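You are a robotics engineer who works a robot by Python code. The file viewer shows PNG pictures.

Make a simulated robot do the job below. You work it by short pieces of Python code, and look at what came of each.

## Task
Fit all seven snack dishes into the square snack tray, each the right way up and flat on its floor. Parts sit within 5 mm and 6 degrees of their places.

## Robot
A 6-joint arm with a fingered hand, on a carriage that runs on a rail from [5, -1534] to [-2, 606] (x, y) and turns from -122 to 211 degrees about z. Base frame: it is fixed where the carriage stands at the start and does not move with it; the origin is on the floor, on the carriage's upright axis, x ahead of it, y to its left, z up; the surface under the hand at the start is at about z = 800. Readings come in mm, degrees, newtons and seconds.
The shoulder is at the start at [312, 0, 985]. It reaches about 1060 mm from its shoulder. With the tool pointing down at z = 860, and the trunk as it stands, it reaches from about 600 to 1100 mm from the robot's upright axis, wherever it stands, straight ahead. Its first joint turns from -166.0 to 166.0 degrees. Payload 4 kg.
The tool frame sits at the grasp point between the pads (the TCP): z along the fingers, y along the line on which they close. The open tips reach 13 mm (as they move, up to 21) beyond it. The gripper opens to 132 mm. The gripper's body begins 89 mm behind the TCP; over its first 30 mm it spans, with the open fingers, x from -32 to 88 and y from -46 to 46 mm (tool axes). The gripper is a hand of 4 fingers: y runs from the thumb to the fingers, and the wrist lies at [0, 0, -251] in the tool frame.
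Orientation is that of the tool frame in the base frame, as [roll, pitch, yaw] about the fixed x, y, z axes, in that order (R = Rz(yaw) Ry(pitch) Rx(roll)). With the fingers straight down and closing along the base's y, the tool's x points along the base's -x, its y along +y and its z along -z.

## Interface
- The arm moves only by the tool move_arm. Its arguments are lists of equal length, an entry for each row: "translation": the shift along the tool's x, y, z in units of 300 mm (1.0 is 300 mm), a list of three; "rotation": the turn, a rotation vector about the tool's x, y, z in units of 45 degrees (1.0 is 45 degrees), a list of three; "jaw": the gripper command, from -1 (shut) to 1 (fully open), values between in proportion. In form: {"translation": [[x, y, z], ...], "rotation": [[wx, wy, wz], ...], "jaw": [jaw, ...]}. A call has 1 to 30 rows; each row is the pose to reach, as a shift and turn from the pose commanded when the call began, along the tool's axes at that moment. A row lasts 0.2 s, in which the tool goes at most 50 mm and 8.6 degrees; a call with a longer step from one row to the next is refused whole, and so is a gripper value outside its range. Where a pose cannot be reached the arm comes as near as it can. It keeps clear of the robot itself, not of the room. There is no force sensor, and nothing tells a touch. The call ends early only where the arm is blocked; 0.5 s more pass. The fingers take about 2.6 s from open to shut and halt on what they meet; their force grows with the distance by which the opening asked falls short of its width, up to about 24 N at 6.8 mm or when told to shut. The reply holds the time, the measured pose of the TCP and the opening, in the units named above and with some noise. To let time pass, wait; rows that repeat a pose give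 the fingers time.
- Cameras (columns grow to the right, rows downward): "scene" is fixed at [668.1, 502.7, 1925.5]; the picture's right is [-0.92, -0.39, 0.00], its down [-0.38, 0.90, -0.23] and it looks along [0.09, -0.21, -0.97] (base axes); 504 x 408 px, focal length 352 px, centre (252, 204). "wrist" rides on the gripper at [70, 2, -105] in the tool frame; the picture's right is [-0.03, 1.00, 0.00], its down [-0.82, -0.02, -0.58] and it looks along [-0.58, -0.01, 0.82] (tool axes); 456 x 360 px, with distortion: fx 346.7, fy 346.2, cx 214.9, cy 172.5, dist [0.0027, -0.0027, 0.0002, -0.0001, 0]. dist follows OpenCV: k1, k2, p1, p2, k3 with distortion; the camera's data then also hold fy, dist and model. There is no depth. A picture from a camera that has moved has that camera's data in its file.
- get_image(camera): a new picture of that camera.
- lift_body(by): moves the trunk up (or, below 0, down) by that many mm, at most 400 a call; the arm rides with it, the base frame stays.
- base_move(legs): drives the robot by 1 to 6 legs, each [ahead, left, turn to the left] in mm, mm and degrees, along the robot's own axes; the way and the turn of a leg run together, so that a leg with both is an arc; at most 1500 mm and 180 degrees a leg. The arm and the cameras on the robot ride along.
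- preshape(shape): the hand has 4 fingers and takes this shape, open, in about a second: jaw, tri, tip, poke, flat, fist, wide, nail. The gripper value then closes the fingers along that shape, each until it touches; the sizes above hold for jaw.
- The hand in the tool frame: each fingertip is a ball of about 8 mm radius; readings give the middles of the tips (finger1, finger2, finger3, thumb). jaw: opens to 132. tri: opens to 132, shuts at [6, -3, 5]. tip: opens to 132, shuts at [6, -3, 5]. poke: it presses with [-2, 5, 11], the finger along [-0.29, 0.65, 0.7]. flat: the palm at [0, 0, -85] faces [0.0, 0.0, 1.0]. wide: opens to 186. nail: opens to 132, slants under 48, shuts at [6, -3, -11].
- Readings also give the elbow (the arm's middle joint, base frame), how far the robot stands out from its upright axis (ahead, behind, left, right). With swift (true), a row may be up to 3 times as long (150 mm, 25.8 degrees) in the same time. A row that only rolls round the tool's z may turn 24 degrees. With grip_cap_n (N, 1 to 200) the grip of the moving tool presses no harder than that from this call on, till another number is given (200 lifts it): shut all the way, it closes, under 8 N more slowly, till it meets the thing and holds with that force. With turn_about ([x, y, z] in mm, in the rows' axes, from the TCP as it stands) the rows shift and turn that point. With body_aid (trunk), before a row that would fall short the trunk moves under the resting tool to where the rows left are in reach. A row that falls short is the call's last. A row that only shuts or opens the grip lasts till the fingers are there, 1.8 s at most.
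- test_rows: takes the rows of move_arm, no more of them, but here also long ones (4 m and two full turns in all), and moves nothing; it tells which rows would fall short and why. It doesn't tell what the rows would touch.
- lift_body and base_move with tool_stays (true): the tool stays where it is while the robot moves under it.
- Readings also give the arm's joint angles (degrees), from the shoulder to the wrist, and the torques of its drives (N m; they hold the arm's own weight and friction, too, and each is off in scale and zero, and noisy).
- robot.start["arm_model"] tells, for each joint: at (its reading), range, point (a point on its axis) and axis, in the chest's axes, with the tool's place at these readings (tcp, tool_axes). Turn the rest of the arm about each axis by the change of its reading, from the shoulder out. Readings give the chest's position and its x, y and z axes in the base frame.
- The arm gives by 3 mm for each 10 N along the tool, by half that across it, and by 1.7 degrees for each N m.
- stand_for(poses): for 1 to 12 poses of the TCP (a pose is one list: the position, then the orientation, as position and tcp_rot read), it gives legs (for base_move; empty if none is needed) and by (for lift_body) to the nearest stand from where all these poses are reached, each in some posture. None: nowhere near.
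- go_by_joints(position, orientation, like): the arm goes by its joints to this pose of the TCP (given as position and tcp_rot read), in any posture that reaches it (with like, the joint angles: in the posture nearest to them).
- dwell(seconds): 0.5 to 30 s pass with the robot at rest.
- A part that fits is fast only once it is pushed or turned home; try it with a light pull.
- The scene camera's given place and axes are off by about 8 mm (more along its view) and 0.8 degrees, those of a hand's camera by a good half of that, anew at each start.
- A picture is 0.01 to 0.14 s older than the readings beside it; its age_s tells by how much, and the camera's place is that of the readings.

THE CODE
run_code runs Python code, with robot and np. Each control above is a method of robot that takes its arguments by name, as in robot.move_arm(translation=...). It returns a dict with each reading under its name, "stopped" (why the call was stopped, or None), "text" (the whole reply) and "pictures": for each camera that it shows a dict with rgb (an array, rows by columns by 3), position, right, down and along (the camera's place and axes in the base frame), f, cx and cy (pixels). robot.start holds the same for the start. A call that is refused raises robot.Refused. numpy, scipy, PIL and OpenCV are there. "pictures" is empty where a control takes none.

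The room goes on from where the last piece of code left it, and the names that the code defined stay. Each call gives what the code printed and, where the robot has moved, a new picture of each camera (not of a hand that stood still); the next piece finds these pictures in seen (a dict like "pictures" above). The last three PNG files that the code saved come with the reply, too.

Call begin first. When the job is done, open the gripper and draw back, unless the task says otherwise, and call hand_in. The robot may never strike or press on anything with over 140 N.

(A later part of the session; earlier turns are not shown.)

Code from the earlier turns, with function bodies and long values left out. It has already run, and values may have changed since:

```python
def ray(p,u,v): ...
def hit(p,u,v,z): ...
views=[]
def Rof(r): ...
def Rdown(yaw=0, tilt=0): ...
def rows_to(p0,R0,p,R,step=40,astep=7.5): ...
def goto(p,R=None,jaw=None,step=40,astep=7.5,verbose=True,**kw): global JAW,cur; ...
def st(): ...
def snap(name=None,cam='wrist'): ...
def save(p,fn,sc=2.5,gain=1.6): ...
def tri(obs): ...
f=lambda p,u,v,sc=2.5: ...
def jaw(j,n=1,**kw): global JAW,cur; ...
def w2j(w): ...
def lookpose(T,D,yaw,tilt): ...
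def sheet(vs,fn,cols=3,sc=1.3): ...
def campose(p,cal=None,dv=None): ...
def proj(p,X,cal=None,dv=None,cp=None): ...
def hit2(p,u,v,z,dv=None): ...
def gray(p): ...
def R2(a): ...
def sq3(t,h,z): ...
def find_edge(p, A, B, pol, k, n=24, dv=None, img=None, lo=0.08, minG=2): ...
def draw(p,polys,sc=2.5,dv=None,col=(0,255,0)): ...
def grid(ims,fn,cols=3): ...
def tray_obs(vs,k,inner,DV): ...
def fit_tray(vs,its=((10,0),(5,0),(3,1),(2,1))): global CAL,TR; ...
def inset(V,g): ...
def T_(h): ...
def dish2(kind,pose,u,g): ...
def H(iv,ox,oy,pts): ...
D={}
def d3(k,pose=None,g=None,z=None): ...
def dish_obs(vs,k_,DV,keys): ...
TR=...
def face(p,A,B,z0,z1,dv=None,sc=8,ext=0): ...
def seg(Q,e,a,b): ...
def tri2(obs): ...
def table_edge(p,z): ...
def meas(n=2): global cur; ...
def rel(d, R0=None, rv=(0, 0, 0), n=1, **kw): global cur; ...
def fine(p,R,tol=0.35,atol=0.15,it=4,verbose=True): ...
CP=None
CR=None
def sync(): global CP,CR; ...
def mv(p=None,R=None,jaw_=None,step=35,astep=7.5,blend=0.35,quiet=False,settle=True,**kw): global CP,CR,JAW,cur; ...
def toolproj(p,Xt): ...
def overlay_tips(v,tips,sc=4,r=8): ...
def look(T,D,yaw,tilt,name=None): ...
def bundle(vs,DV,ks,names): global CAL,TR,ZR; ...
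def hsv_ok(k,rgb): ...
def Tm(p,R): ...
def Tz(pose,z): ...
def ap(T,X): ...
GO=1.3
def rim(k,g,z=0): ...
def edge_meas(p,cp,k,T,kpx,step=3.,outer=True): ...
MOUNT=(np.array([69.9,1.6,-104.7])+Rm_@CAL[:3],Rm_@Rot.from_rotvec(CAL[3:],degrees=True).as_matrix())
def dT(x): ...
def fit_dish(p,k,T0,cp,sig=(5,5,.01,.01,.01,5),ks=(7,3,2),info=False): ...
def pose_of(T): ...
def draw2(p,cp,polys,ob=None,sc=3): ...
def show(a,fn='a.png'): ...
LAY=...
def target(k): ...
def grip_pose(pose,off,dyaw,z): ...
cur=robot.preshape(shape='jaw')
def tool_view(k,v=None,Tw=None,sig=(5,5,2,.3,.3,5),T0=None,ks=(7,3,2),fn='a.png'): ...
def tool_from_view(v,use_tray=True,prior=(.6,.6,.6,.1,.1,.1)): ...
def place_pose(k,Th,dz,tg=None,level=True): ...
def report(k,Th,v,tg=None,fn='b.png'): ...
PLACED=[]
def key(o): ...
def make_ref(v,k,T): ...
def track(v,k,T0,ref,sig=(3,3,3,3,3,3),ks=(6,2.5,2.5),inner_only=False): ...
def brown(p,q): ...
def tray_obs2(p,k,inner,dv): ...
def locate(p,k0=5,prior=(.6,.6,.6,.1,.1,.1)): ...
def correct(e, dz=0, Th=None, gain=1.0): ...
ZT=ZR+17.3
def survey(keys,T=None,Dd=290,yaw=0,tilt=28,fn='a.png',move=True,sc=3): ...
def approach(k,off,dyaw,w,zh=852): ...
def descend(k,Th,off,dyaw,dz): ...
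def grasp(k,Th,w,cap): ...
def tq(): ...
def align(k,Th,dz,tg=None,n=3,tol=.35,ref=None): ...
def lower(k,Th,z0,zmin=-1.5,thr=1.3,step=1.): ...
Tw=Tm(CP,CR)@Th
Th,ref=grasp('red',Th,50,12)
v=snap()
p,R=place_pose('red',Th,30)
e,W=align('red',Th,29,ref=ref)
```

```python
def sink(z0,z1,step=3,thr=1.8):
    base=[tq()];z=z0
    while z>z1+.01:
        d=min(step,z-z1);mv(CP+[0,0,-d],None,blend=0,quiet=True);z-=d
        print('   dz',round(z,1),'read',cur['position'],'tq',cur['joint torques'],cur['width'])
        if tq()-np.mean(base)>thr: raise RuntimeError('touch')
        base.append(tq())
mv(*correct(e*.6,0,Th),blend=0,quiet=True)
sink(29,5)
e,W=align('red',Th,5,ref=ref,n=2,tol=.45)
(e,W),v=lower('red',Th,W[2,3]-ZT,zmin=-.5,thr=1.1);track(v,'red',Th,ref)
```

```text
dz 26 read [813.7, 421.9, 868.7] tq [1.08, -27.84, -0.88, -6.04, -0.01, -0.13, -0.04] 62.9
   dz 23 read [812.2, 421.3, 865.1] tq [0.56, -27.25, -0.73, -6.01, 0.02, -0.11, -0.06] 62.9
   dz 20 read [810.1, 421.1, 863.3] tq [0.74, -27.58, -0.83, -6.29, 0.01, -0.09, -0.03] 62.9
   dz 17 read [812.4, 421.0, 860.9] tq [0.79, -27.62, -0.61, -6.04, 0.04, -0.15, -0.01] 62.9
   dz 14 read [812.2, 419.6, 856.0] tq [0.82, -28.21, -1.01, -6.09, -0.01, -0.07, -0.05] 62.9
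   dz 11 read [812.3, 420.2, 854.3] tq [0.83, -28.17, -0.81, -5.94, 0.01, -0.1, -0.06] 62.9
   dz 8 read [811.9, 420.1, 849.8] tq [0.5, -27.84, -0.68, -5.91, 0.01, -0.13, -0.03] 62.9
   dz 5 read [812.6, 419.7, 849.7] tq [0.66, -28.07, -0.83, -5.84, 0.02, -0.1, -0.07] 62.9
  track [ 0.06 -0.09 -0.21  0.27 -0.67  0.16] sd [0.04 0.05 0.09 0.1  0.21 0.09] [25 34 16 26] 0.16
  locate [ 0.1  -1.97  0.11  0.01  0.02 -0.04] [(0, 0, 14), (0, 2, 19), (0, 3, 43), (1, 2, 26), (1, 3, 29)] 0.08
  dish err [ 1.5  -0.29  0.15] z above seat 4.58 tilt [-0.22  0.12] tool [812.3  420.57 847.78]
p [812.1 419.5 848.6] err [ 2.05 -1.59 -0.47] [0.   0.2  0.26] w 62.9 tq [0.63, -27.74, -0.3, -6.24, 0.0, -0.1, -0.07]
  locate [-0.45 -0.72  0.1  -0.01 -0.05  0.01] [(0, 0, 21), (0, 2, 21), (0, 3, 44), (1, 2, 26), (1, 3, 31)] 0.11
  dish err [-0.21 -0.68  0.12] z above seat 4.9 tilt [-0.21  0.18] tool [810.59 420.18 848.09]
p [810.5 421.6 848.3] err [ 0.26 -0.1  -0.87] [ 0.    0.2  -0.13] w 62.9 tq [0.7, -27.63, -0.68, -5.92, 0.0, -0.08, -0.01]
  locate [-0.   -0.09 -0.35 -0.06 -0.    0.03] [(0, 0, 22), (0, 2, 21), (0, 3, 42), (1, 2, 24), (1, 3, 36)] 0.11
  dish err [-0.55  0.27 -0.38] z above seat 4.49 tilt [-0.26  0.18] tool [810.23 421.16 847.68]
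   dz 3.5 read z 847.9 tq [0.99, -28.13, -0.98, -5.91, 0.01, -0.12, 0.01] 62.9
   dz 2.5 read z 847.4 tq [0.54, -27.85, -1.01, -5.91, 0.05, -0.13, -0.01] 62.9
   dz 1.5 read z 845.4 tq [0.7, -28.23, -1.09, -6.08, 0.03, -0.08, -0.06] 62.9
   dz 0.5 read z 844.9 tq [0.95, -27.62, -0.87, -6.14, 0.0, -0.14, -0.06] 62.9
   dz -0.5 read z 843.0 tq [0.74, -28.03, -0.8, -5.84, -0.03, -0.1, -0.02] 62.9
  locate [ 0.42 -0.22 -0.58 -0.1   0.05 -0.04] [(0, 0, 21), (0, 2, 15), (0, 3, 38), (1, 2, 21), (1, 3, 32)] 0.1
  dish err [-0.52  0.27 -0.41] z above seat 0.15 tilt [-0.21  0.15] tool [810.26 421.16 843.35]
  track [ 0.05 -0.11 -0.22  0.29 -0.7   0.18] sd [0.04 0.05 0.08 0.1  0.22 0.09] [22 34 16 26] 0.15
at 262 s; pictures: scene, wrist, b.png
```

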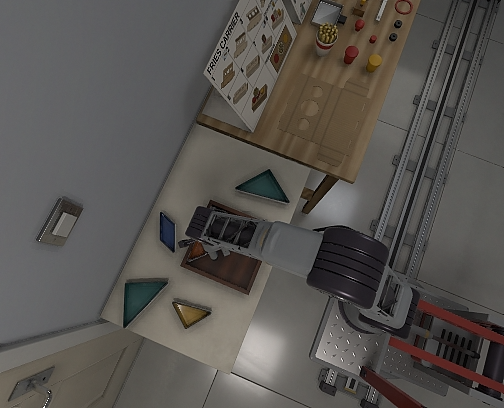

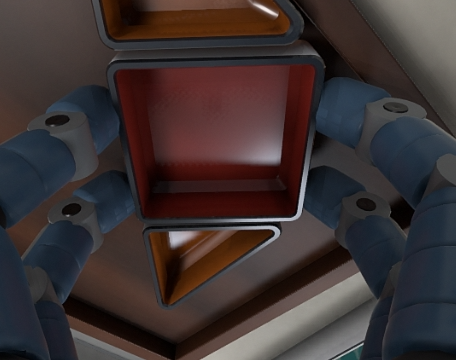

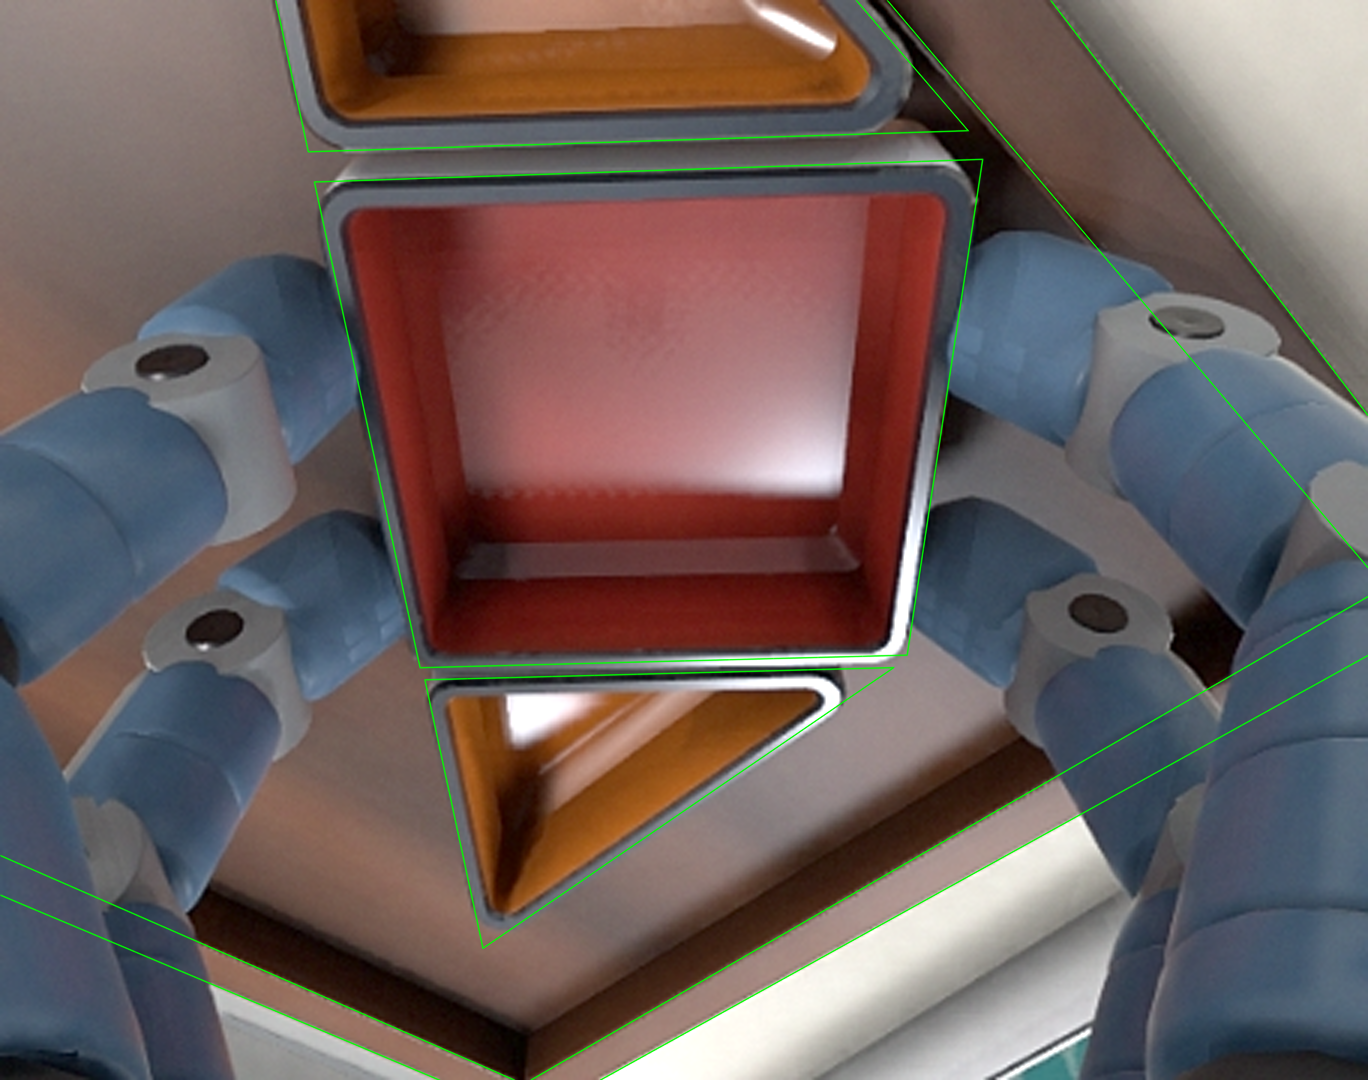

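```python
mv(*correct(e*np.array([1,1,.6]),0,Th),blend=0)
v=snap();e,W=report('red',Th,v,fn=None)
jaw(w2j(76),2);print(cur['width'])
mv(CP+[0,0,40],None,step=10,blend=.3)
PLACED.append('red');D['red']=target('red')
mv([790,430,935],Rdown(-70,10),quiet=True)
v,cp=survey(PLACED)
```

```text
p [811.2 421.9 842.9] err [ 0.43  0.48 -1.27] [0.   0.2  0.13] w 62.9 tq [0.72, -27.23, -0.76, -5.57, 0.0, -0.08, -0.02]
  locate [-0.15 -0.91 -0.66 -0.04 -0.03 -0.03] [(0, 0, 21), (0, 2, 15), (0, 3, 38), (1, 2, 23), (1, 3, 29)] 0.1
  dish err [-0.51  0.29  0.08] z above seat 0.1 tilt [-0.2  0.2] tool [810.29 421.15 843.29]
76.7
p [811.1 420.4 883.6] err [ 0.33 -1.02 -0.57] [0.   0.2  0.13] w 76.7 tq [1.01, -25.74, -0.7, -6.11, 0.03, -0.16, -0.06]
locate [ 0.22 -2.07  0.64 -0.1  -0.05  0.03] 0.11
or2 err [ 0.37 -0.08  0.09] free z -2.1 96
or1 err [ 0.24  0.18 -0.19] free z -6.2 106
red err [-0.83 -0.08  0.14] free z -5.6 137
at 272 s; pictures: scene, wrist, a.png
```

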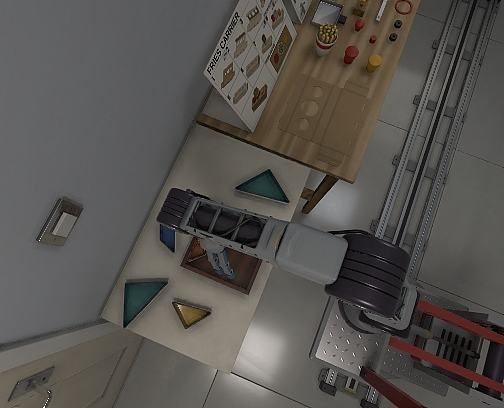

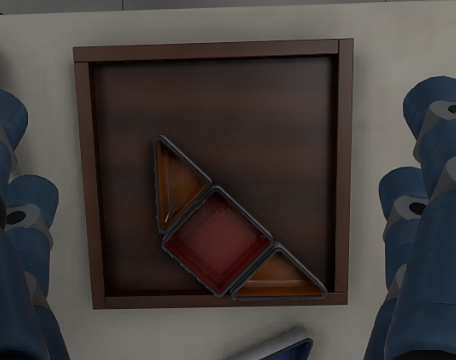

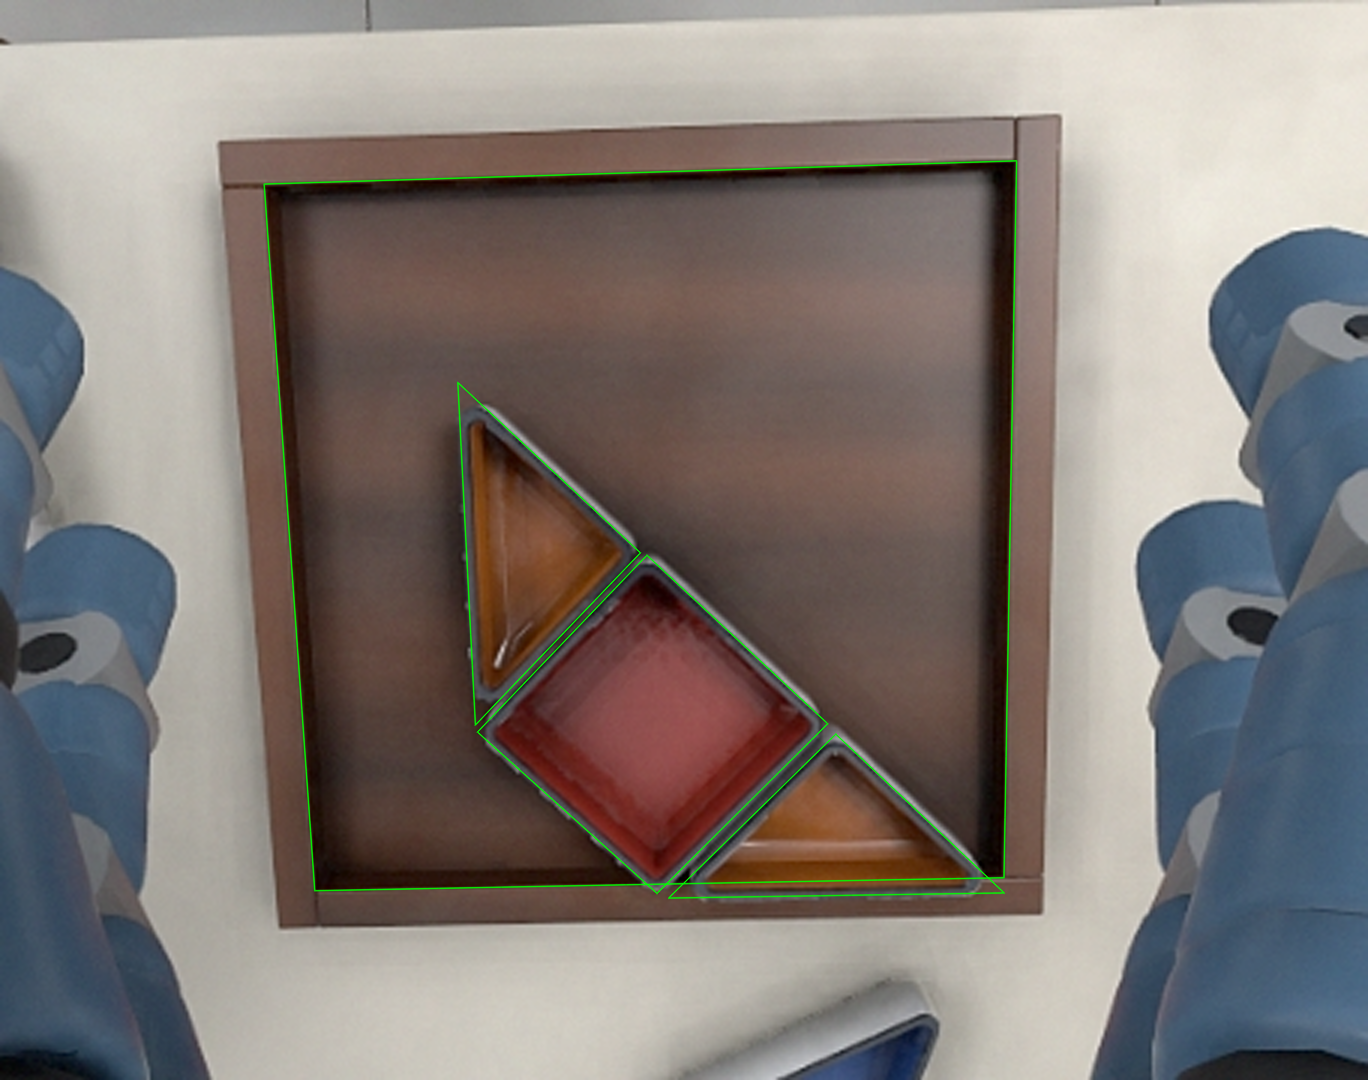

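```python
OFFB=(-6.5,-22.45)
Th,v=approach('blue',OFFB,0,14,zh=852)
Tw=Tm(CP,CR)@Th;print(pose_of(Tw),Tw[2,3],cur['joint angles'])
```

```text
p [933.6 451.  905.7] err [-1.28 -2.07  0.7 ] [ 0.18  0.09 -0.14] w 13.1 tq [0.92, -34.95, -0.72, -6.57, 0.08, -0.12, -0.07]
p [934.9 453.8 850.1] err [ 0.02  0.73 -1.9 ] [-0.36  0.05  0.06] w 14.0 tq [0.72, -35.71, -0.48, -6.56, 0.01, -0.03, -0.01]
  fit blue x [-0.17  1.46 -0.28 -0.11 -0.01  0.11] sd [0.07 0.05 0.38 0.35 0.3  0.1 ] n [48  2  5 22] med 0.4
  in tool [-6.87 23.66 25.92] euler(flipped) [0.09 0.29 0.05]
[959.18 457.4  -64.19] 825.298097445179 [-3.1, 38.8, 0.0, 87.2, -0.4, 54.0, -22.3]
at 276 s; pictures: scene, wrist, a.png
```

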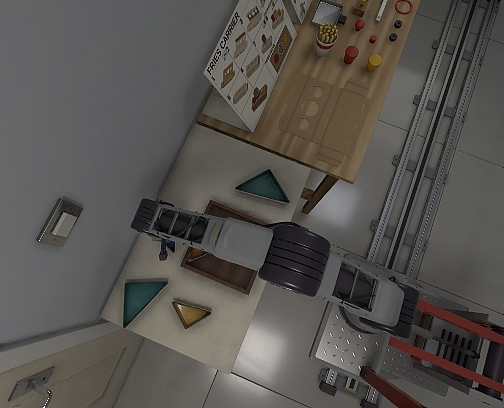

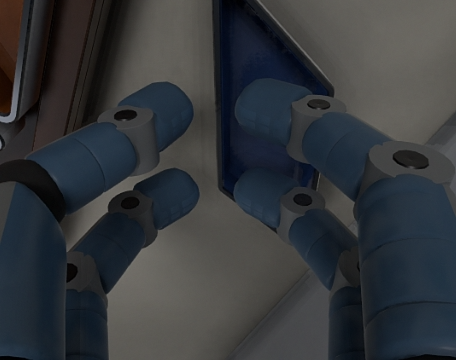

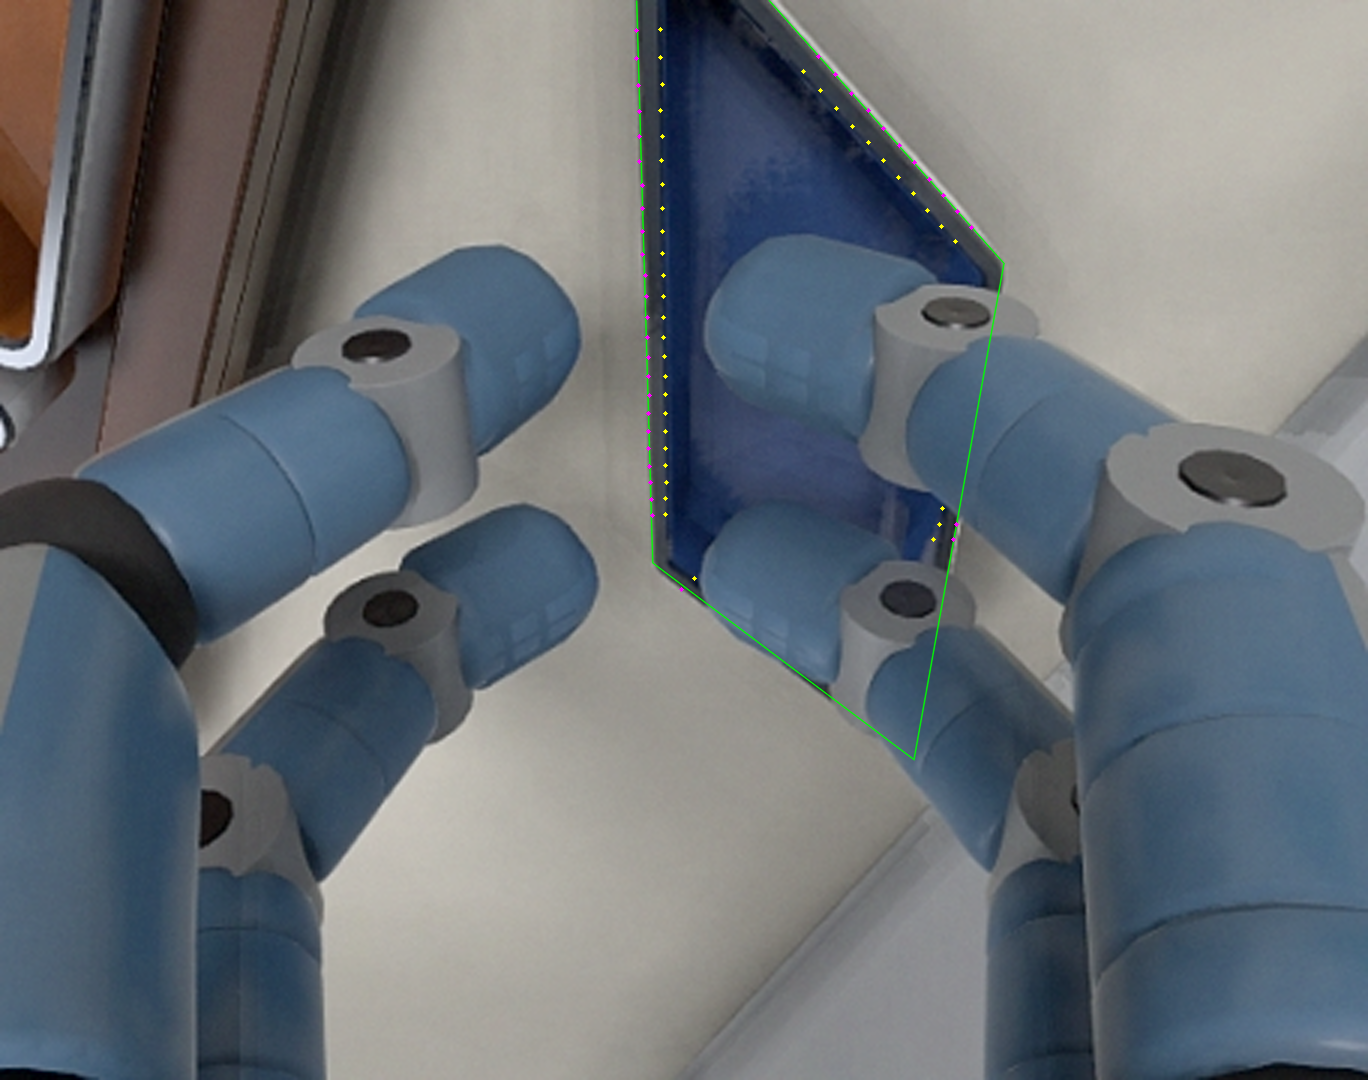

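```python
Th,v=descend('blue',Th,OFFB,0,1.0)
Th,ref=grasp('blue',Th,0,18)
mv(CP+[0,0,8],None,step=4,blend=0)
v=snap();T1=track(v,'blue',Th,ref,sig=(3,3,3,6,3,3))
show(draw2(v,MOUNT,[ap(T1,rim('blue',GO))]))
```

```text
p [935.  453.1 826.8] err [-1.14 -0.37  0.94] [-0.36  0.05 -0.01] w 14.0 tq [0.75, -36.35, -0.51, -6.49, 0.01, -0.04, -0.06]
  fit blue x [-0.73 -0.94  0.35 -0.79 -0.3  -0.13] sd [0.06 0.04 0.24 0.32 0.37 0.08] n [50 34  6 16] med 0.58
  in tool [-5.92 22.7   1.1 ] euler(flipped) [-0.58  0.17 -0.11]
0.1 [[17.8, 7.8, 4.8], [-18.0, 6.4, 4.0], [-17.7, -7.0, 4.4], [17.6, -5.9, 5.5]]
  fit blue x [ 0.04 -0.45  1.01 -0.01 -0.   -0.47] sd [0.05 0.04 0.12 0.05 0.05 0.06] n [30 28  3 26] med 0.4
  in tool [-5.97 22.26  0.08] euler(flipped) [-0.59  0.16 -0.58]
p [934.4 453.9 833.2] err [-1.51  0.5  -0.84] [-0.29  0.04 -0.01] w 0.1 tq [0.95, -36.11, -0.82, -6.49, -0.01, -0.12, -0.06]
  track [-0.04  0.03  0.02 -0.7   0.39 -0.03] sd [0.06 0.04 0.3  0.37 0.43 0.07] [30 24  3 26] 0.11
at 281 s; pictures: scene, wrist, b.png, a.png
```

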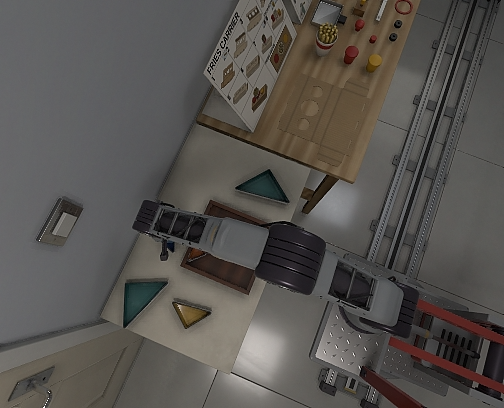

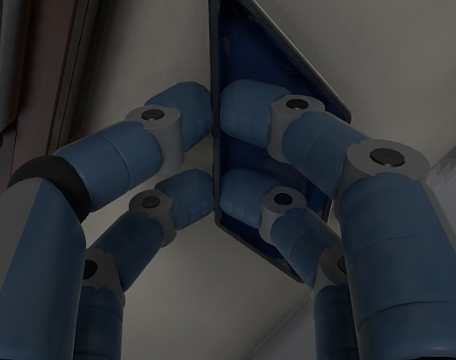

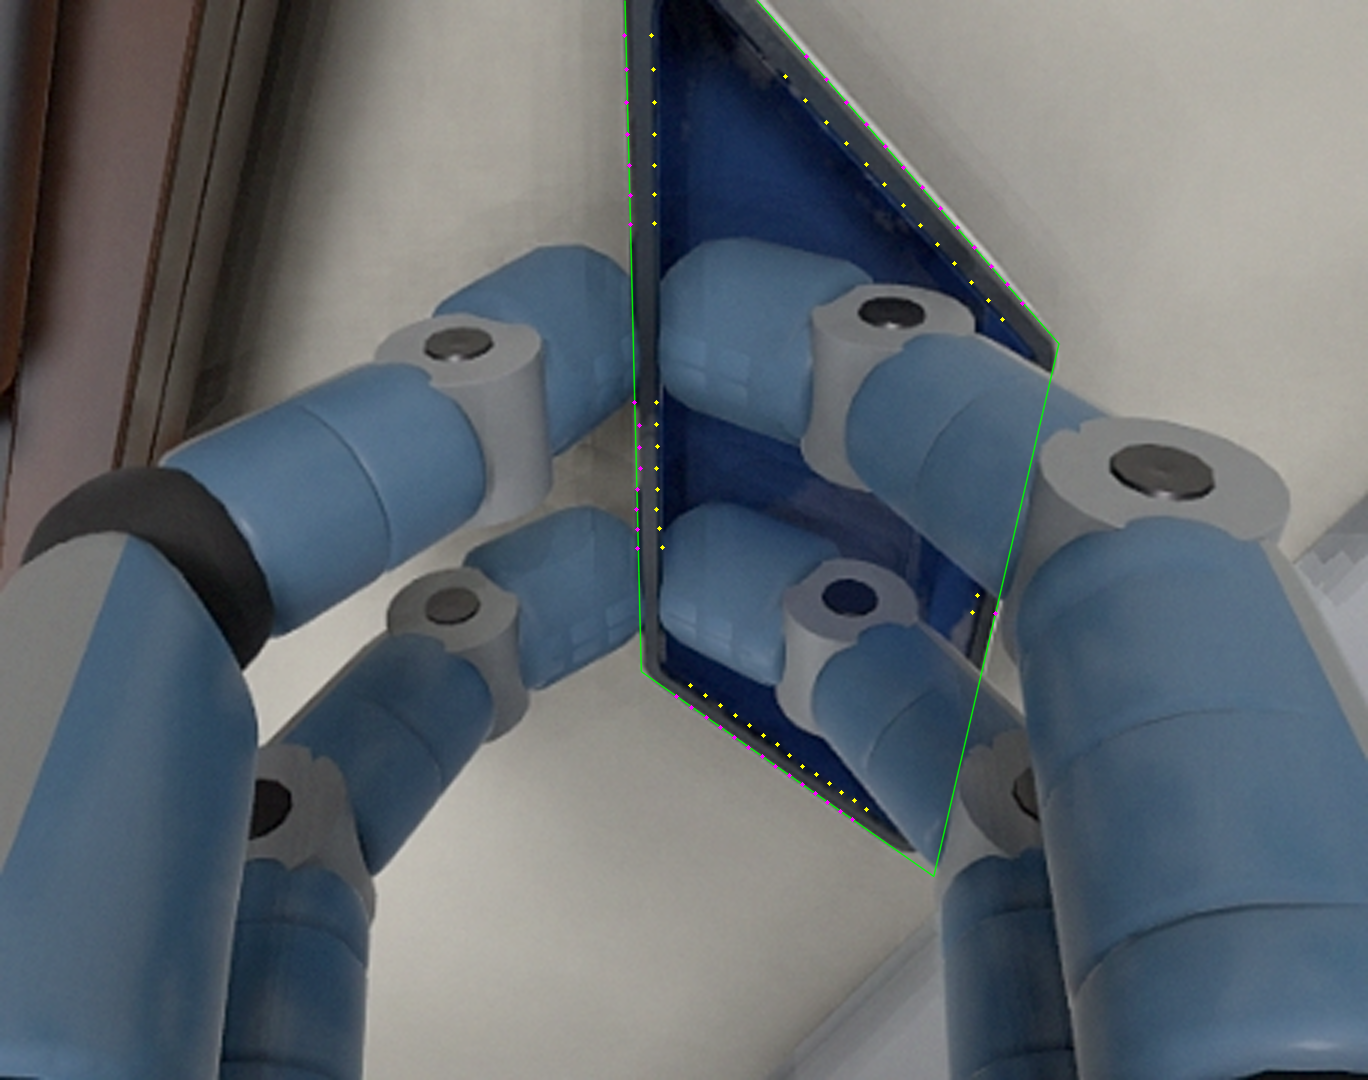

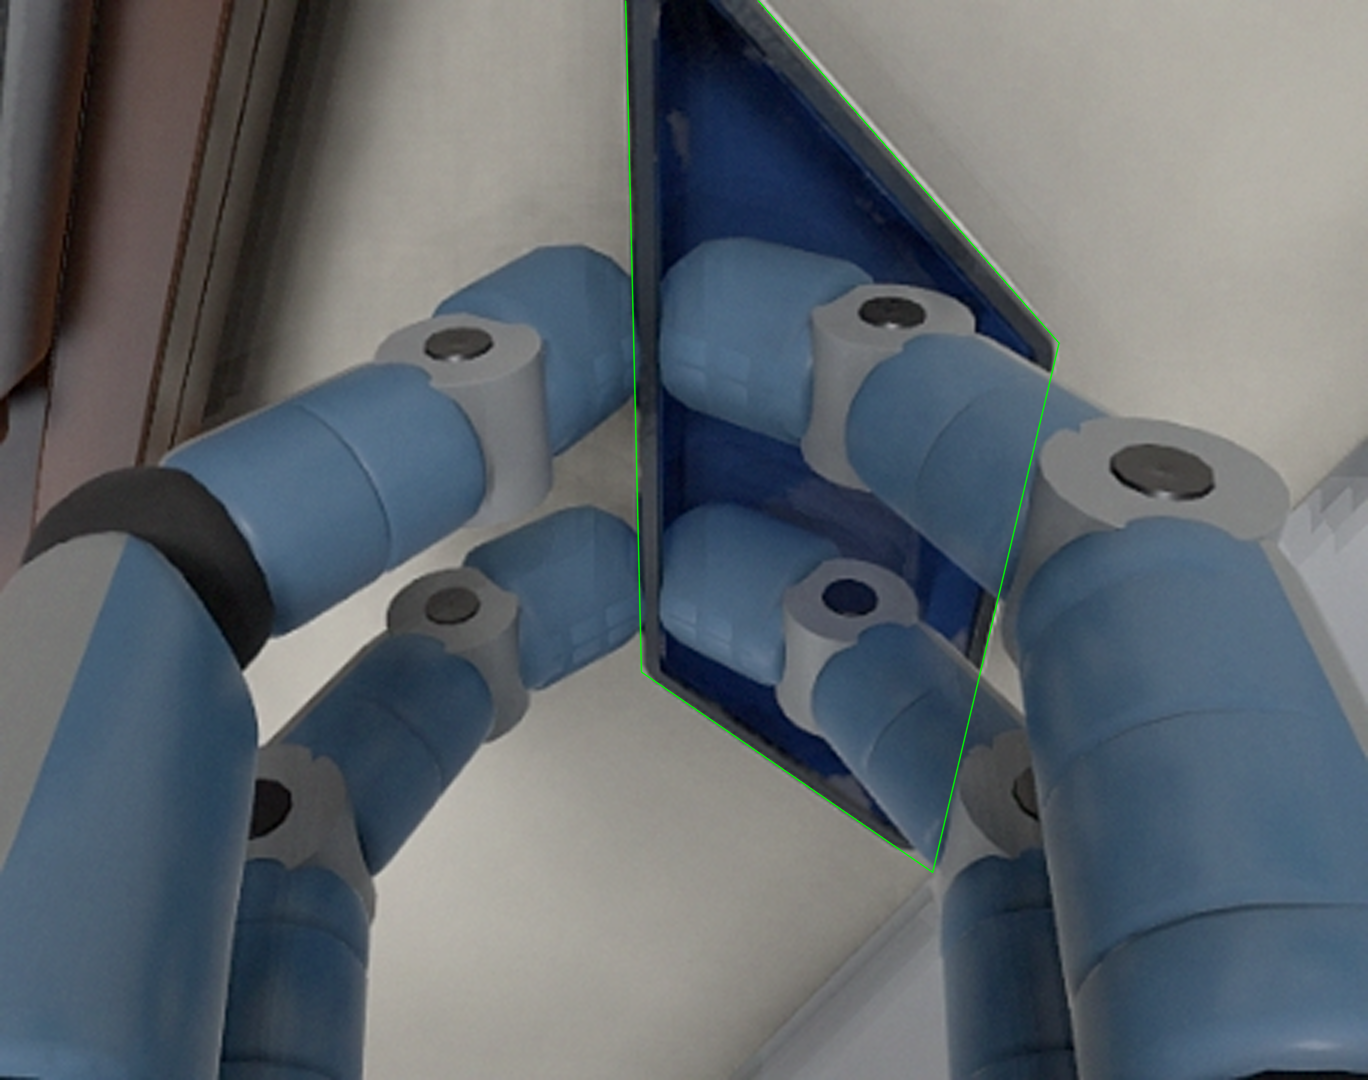

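```python
mv(CP+[0,0,68],None,step=15)
mv([880,420,902],None,step=25)
p,R=place_pose('blue',Th,58);mv(p,R,step=25,astep=6,blend=.5)
p,R=place_pose('blue',Th,30);mv(p,R,step=15)
e,W=align('blue',Th,29,ref=ref,n=2,tol=.5)
```

```text
p [935.3 454.4 901.7] err [-0.61  1.   -0.34] [-0.29  0.04 -0.01] w 0.1 tq [0.7, -35.44, -0.86, -6.84, 0.0, -0.08, -0.06]
p [882.8 421.7 902.7] err [2.8 1.7 0.7] [-0.19  0.03 -0.01] w 0.1 tq [0.76, -30.77, -1.11, -6.84, 0.03, -0.09, -0.02]
p [733.8 326.  896.7] err [ 0.35  0.23 -2.85] [ 0.12 -0.13 -0.14] w 0.2 tq [0.65, -20.96, -0.85, -6.23, 0.01, -0.02, 0.01]
p [734.4 325.7 871.7] err [ 0.95 -0.07  0.15] [ 0.12 -0.03 -0.14] w 0.2 tq [0.61, -23.02, -0.5, -5.69, 0.02, -0.06, -0.03]
  track [-1.68 -0.3  10.41  8.29 11.38 -1.47] sd [0.45 0.11 1.65 1.12 1.27 0.2 ] [16 23  0 14] 0.36
  locate [-0.71  0.3  -0.1  -0.03 -0.04  0.02] [(0, 0, 25), (0, 3, 35), (1, 0, 15)] 0.11
  dish err [-0.04 -0.21 -0.21] z above seat 29.85 tilt [ 0.16 -0.07] tool [733.33 325.59 871.33]
p [734.4 325.7 871.4] err [ 0.5  -0.21  0.65] [ 0.08 -0.02  0.12] w 0.2 tq [0.98, -22.47, -0.67, -5.72, 0.04, -0.1, -0.05]
  locate [-0.01 -0.61  0.21  0.09 -0.01 -0.03] [(0, 0, 25), (1, 0, 12)] 0.12
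  dish err [-0.28 -0.4   0.28] z above seat 29.77 tilt [0.18 0.02] tool [733.29 325.35 871.25]
p [734.3 327.6 870.5] err [0.25 1.31 0.51] [ 0.08 -0.02  0.47] w 0.2 tq [0.75, -22.55, -0.82, -5.59, 0.06, -0.11, -0.06]
  locate [ 0.14  0.02  0.04  0.    0.01 -0.  ] [(0, 0, 25), (0, 3, 34), (1, 0, 18)] 0.08
  dish err [0.08 0.68 0.27] z above seat 27.88 tilt [0.15 0.  ] tool [733.64 326.42 869.37]
at 291 s; pictures: scene, wrist, b.png
```

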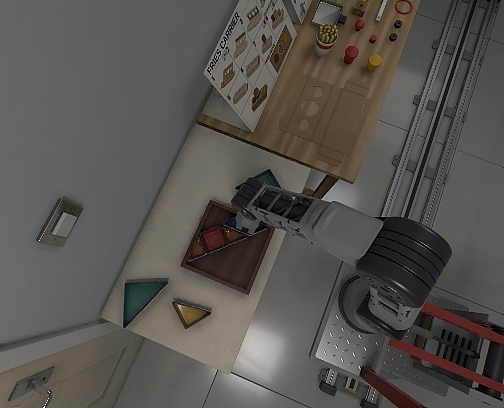

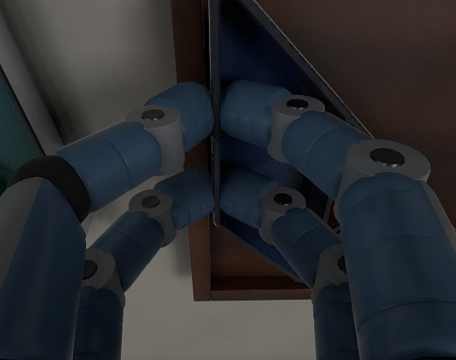

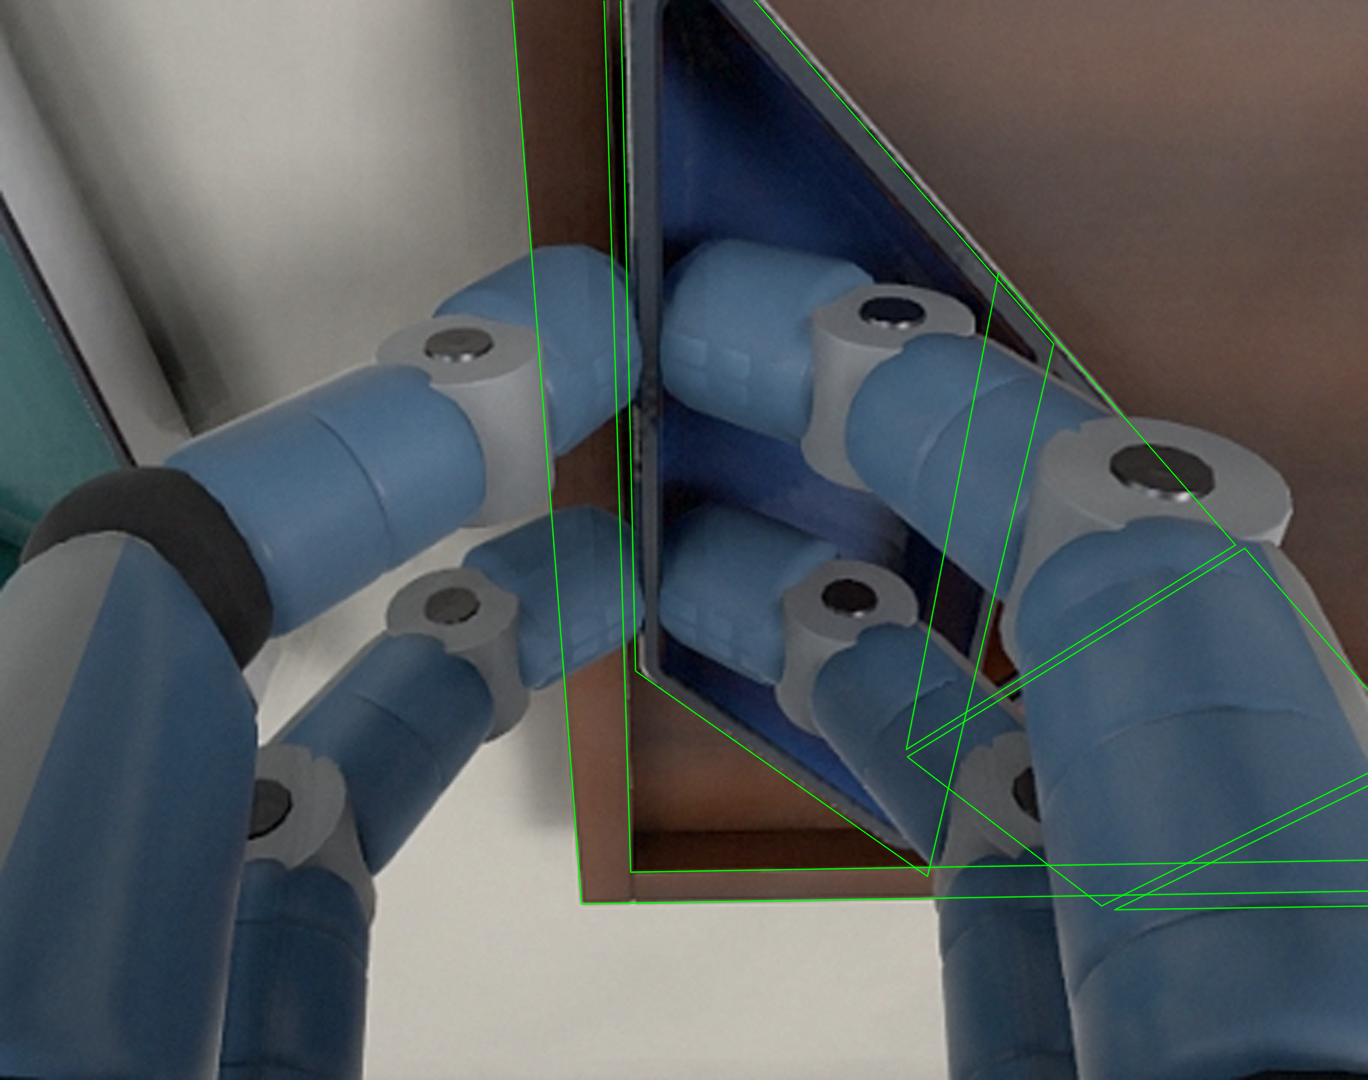

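```python
import inspect
def tray_obs2(p,k,inner,dv):
    obs=[]
    for typ,h in ((0,TR[3]),(1,TR[4])):
        if typ==1 and not inner: continue
        Q=sq3(TR,h,TR[5])
        for e in range(4):
            A,B=Q[e],Q[(e+1)%4];ee=(B-A)/np.linalg.norm(B-A);o=np.array([ee[1],-ee[0],0])
            if (p['position']-A)@o>(-5 if typ==0 else -15): continue
            L=find_edge(p,A,B,1,k if typ==0 else 2,n=70,dv=dv,lo=.03)
            if typ==0: L=[l for l in L if brown(p,l[1]-2*l[2]) and not brown(p,l[1]+2*l[2])]
            else: L=[l for l in L if brown(p,l[1]+2*l[2]) and brown(p,l[1]-2*l[2])]
            if len(L)>2: obs.append((0,typ,e,np.array([l[0] for l in L]),np.array([l[1] for l in L]),np.array([l[2] for l in L])))
    return obs
track(views[-1],'blue',Th,ref,sig=(1,1,.5,1,.5,1),ks=(2.5,))
mv(*correct(e,0,Th,.9),blend=0,quiet=True)
sink(28,16)
e,W=align('blue',Th,16,n=2,tol=.5)
sink(16,5)
e,W=align('blue',Th,5,n=2,tol=.45)
```

```text
track [ 0.99 -0.14  0.03  0.28  2.68 -0.73] sd [0.12 0.1  0.46 0.64 0.51 0.14] [15 13  0 11] 0.18
   dz 25 read [734.7, 326.8, 867.6] tq [0.71, -22.54, -0.67, -5.64, 0.05, -0.08, -0.03] 0.2
   dz 22 read [733.3, 326.0, 864.6] tq [0.85, -22.41, -0.73, -5.58, 0.02, -0.11, -0.06] 0.2
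   dz 19 read [734.8, 325.8, 862.0] tq [0.99, -23.13, -1.18, -5.51, -0.01, -0.07, -0.01] 0.2
   dz 16 read [734.2, 325.7, 858.3] tq [0.8, -23.27, -1.09, -5.71, 0.0, -0.13, -0.04] 0.2
  locate [ 1.03 -1.44  0.34  0.09 -0.01  0.1 ] [(0, 0, 24), (0, 3, 37), (1, 0, 12)] 0.09
  dish err [ 0.05  0.51 -0.23] z above seat 16.58 tilt [0.14 0.02] tool [733.41 326.31 858.08]
p [734.6 325.9 857.9] err [0.69 0.68 0.5 ] [0.17 0.08 0.01] w 0.2 tq [0.74, -23.11, -0.71, -5.47, -0.01, -0.1, -0.03]
  locate [ 0.12 -0.45  0.23  0.08  0.02 -0.03] [(0, 0, 24), (0, 3, 38), (1, 0, 17)] 0.1
  dish err [-0.73 -0.8  -0.24] z above seat 16.42 tilt [0.16 0.03] tool [732.62 325.   857.91]
p [734.9 325.6 856.7] err [ 0.24 -0.32 -0.29] [-0.02 -0.02  0.29] w 0.2 tq [0.87, -22.86, -0.63, -5.71, 0.05, -0.07, -0.04]
  locate [-0.39 -0.36  0.15  0.06 -0.02  0.02] [(0, 0, 24), (0, 3, 37), (1, 0, 13)] 0.08
  dish err [ 0.76 -0.37  0.26] z above seat 15.56 tilt [0.03 0.04] tool [734.32 325.38 857.1 ]
   dz 13 read [734.4, 325.7, 854.1] tq [0.64, -23.57, -0.92, -5.37, 0.04, -0.06, -0.06] 0.2
   dz 10 read [734.3, 324.8, 852.7] tq [0.9, -23.62, -1.05, -5.27, 0.04, -0.01, -0.05] 0.2
   dz 7 read [734.8, 325.2, 848.8] tq [0.76, -23.55, -0.93, -5.61, 0.07, -0.09, -0.02] 0.2
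   dz 5 read [734.7, 326.2, 848.1] tq [0.94, -22.97, -0.89, -5.47, 0.02, -0.09, -0.01] 0.2
  locate [-0.12  0.33 -0.07 -0.04 -0.09  0.09] [(0, 0, 24), (0, 3, 38), (1, 0, 7)] 0.09
  dish err [ 0.52 -0.26  0.26] z above seat 5.2 tilt [ 0.06 -0.13] tool [734.07 325.49 846.71]
p [733.5 326.2 846.6] err [-0.6   0.02  0.81] [-0.02 -0.02  0.53] w 0.2 tq [0.71, -23.15, -0.72, -5.17, 0.04, -0.08, -0.02]
  locate [ 0.38 -0.52  0.22  0.05 -0.02  0.06] [(0, 0, 24), (0, 3, 37), (1, 0, 15)] 0.12
  dish err [1.07 0.61 0.25] z above seat 4.67 tilt [0.16 0.05] tool [734.62 326.35 846.16]
p [731.7 325.2 848.5] err [-1.35 -0.45  2.38] [-0.03  0.08  0.15] w 0.2 tq [0.55, -23.52, -0.66, -5.65, 0.01, -0.1, -0.03]
  locate [-0.3  -0.65  0.23  0.07 -0.08  0.07] [(0, 0, 23), (0, 3, 38), (1, 0, 10)] 0.09
  dish err [-0.62  0.08 -0.27] z above seat 5.54 tilt [0.01 0.1 ] tool [732.72 325.87 847.1 ]
at 304 s; pictures: scene, wrist, b.png
```

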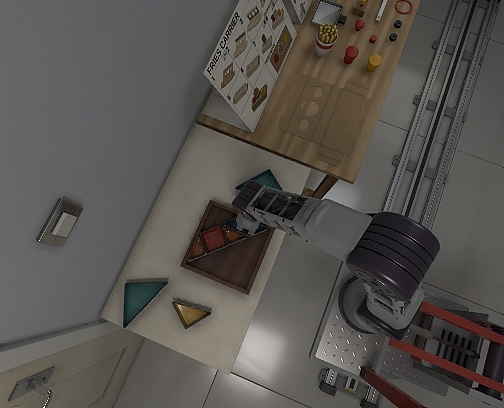

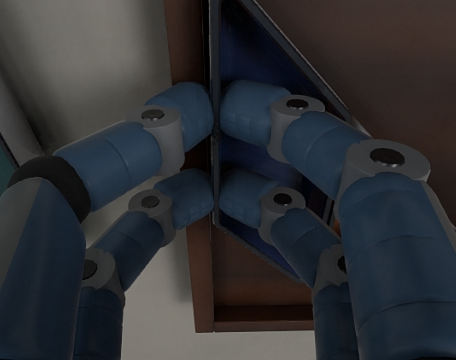

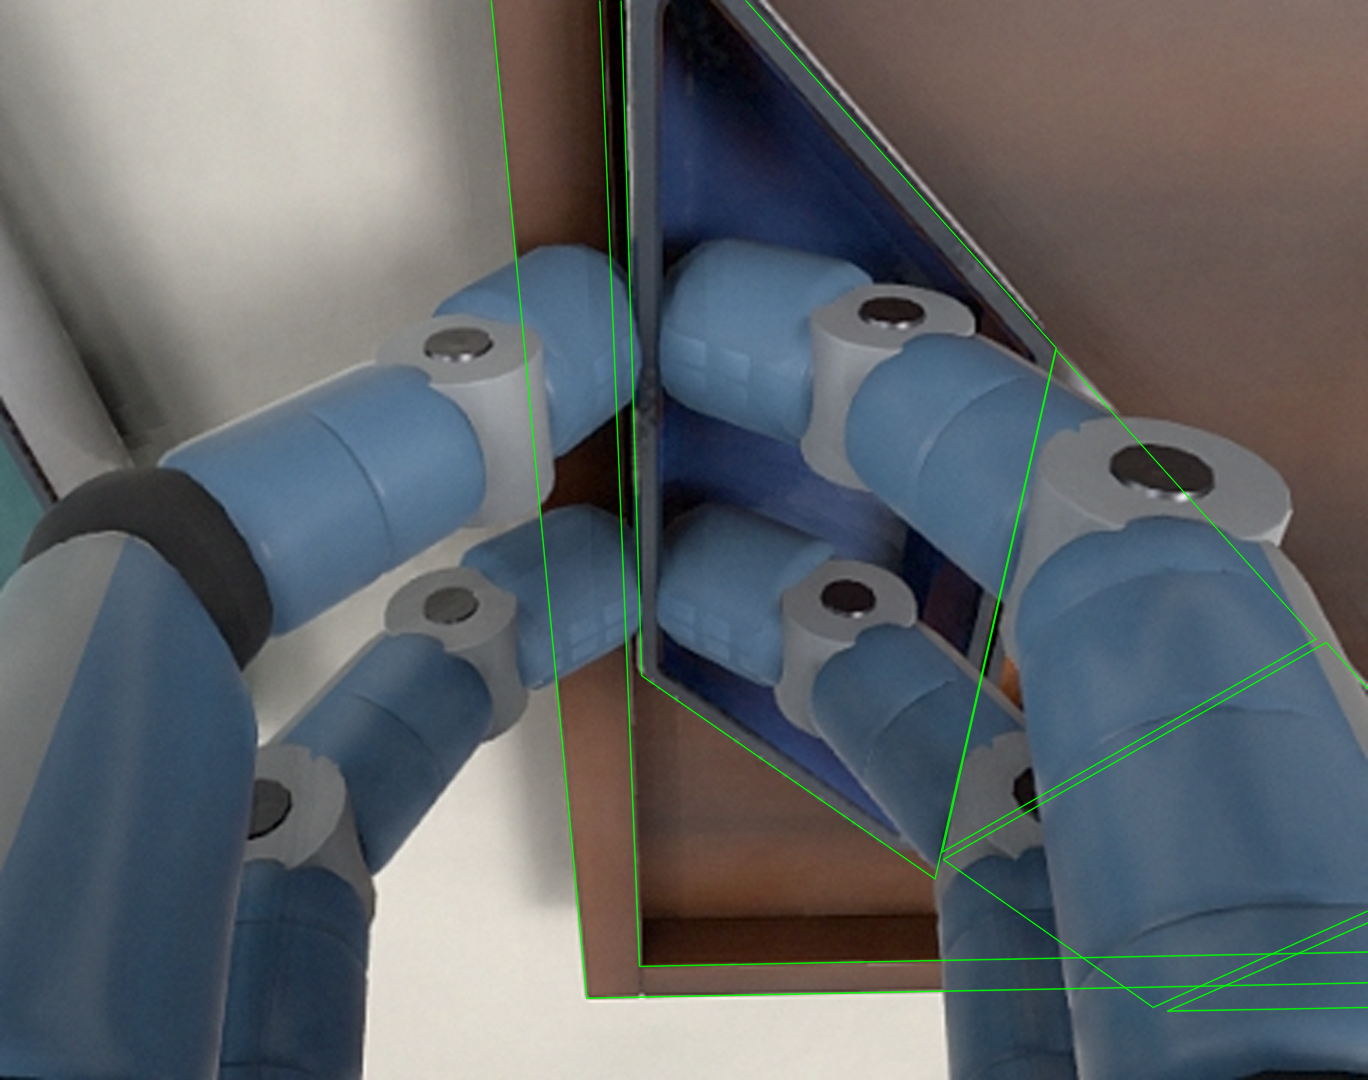

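```python
mv(*correct(e,-1,Th,.6),blend=0,quiet=True)
(e,W),v=lower('blue',Th,4.5,zmin=-.5,thr=1.1)
```

```text
dz 3.5 read z 845.6 tq [0.71, -23.36, -1.16, -5.31, 0.03, -0.06, -0.08] 0.2
   dz 2.5 read z 844.5 tq [0.82, -23.64, -1.02, -5.4, 0.0, -0.14, -0.04] 0.2
   dz 1.5 read z 844.1 tq [0.82, -21.9, -0.65, -4.67, 0.04, 0.03, -0.03] 0.2
  locate [-0.11 -0.61  0.23  0.06 -0.07  0.11] [(0, 0, 23), (0, 3, 39), (1, 0, 9)] 0.09
  dish err [-0.21 -0.12 -0.25] z above seat 1.44 tilt [0.   0.05] tool [733.15 325.68 842.99]
at 308 s; pictures: scene, wrist, b.png
```

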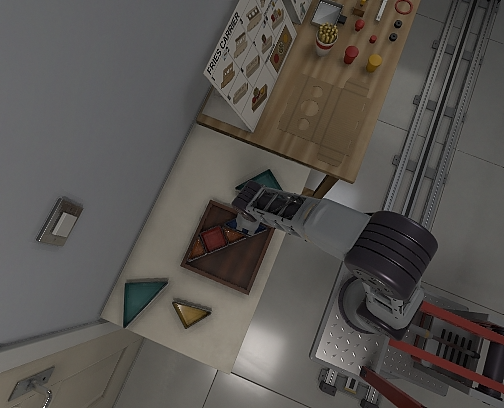

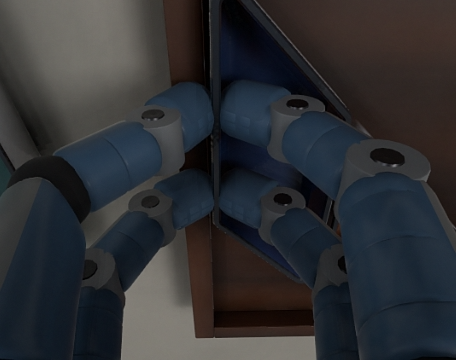

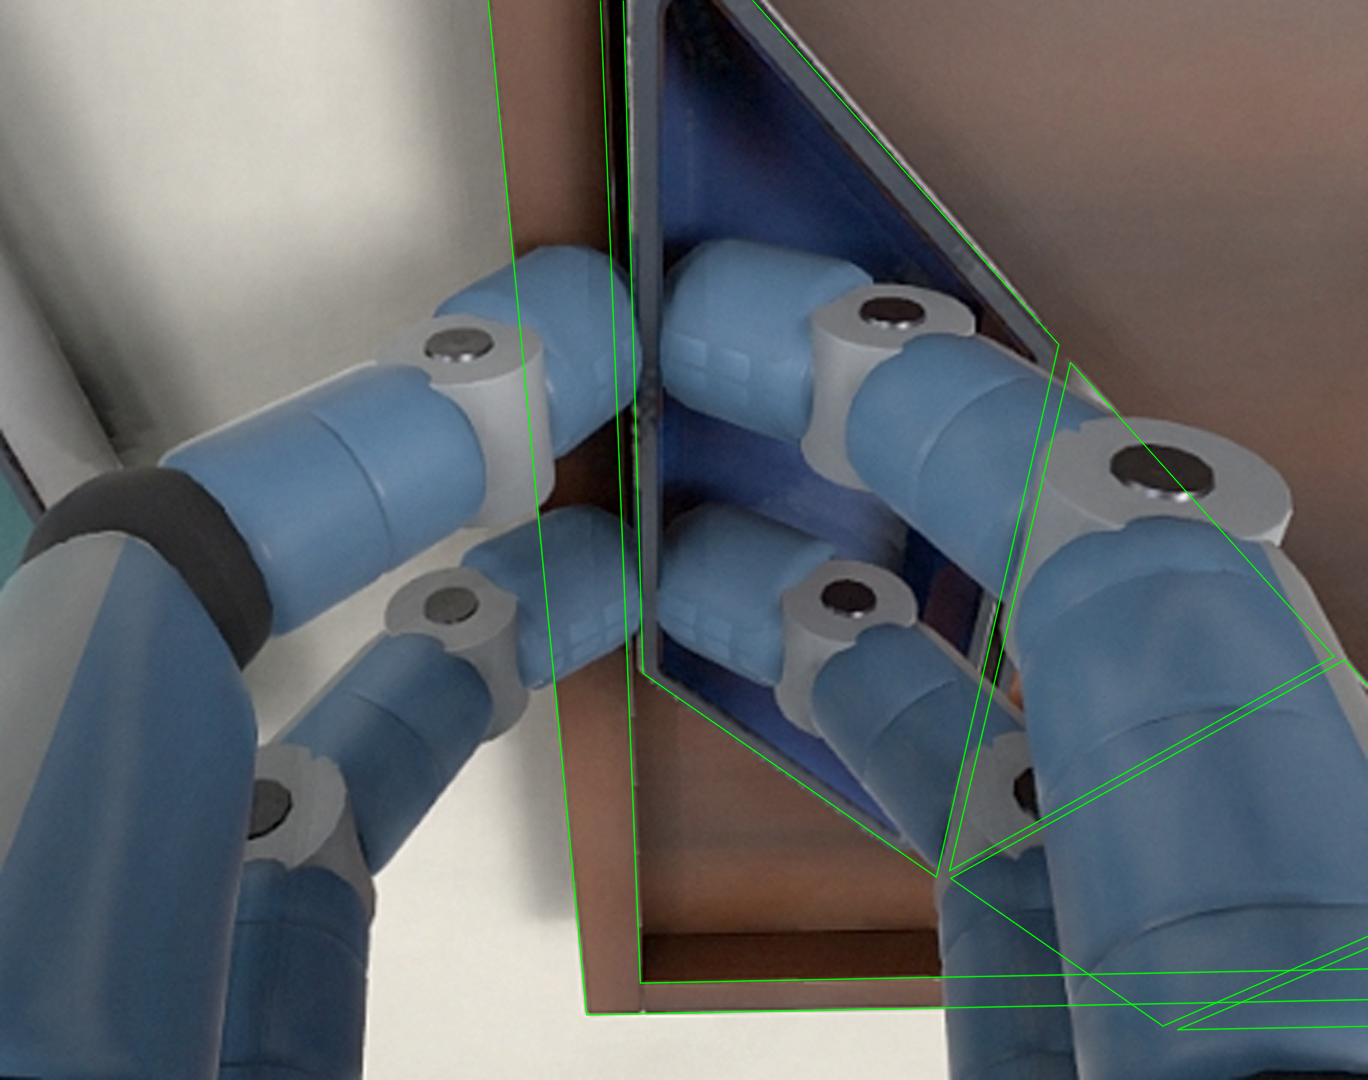

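```python
mv(CP+[0,0,1.0],None,blend=0)
jaw(w2j(11),2);print(cur['width'])
mv(CP+[0,0,40],None,step=8,blend=.3)
PLACED.append('blue');D['blue']=target('blue')
v,cp=survey(PLACED)
```

```text
p [732.9 326.2 844.2] err [-0.58  0.61  1.08] [-0.03  0.18  0.09] w 0.2 tq [0.32, -22.89, -1.11, -4.68, 0.02, -0.08, -0.06]
10.9
p [733.  325.2 884. ] err [-0.48 -0.39  0.88] [-0.03  0.08  0.09] w 10.9 tq [0.8, -20.92, -0.74, -5.58, -0.04, -0.07, -0.07]
locate [ 0.33  0.07 -0.58 -0.17  0.04  0.11] 0.11
or2 err [ 0.28 -0.14  0.11] free z -2.0 87
or1 err [ 0.19  0.11 -0.28] free z -2.8 106
red err [-0.89 -0.11  0.1 ] free z -3.4 134
blue err [-0.29  0.6  -0.38] free z -0.7 147
at 315 s; pictures: scene, wrist, a.png
```

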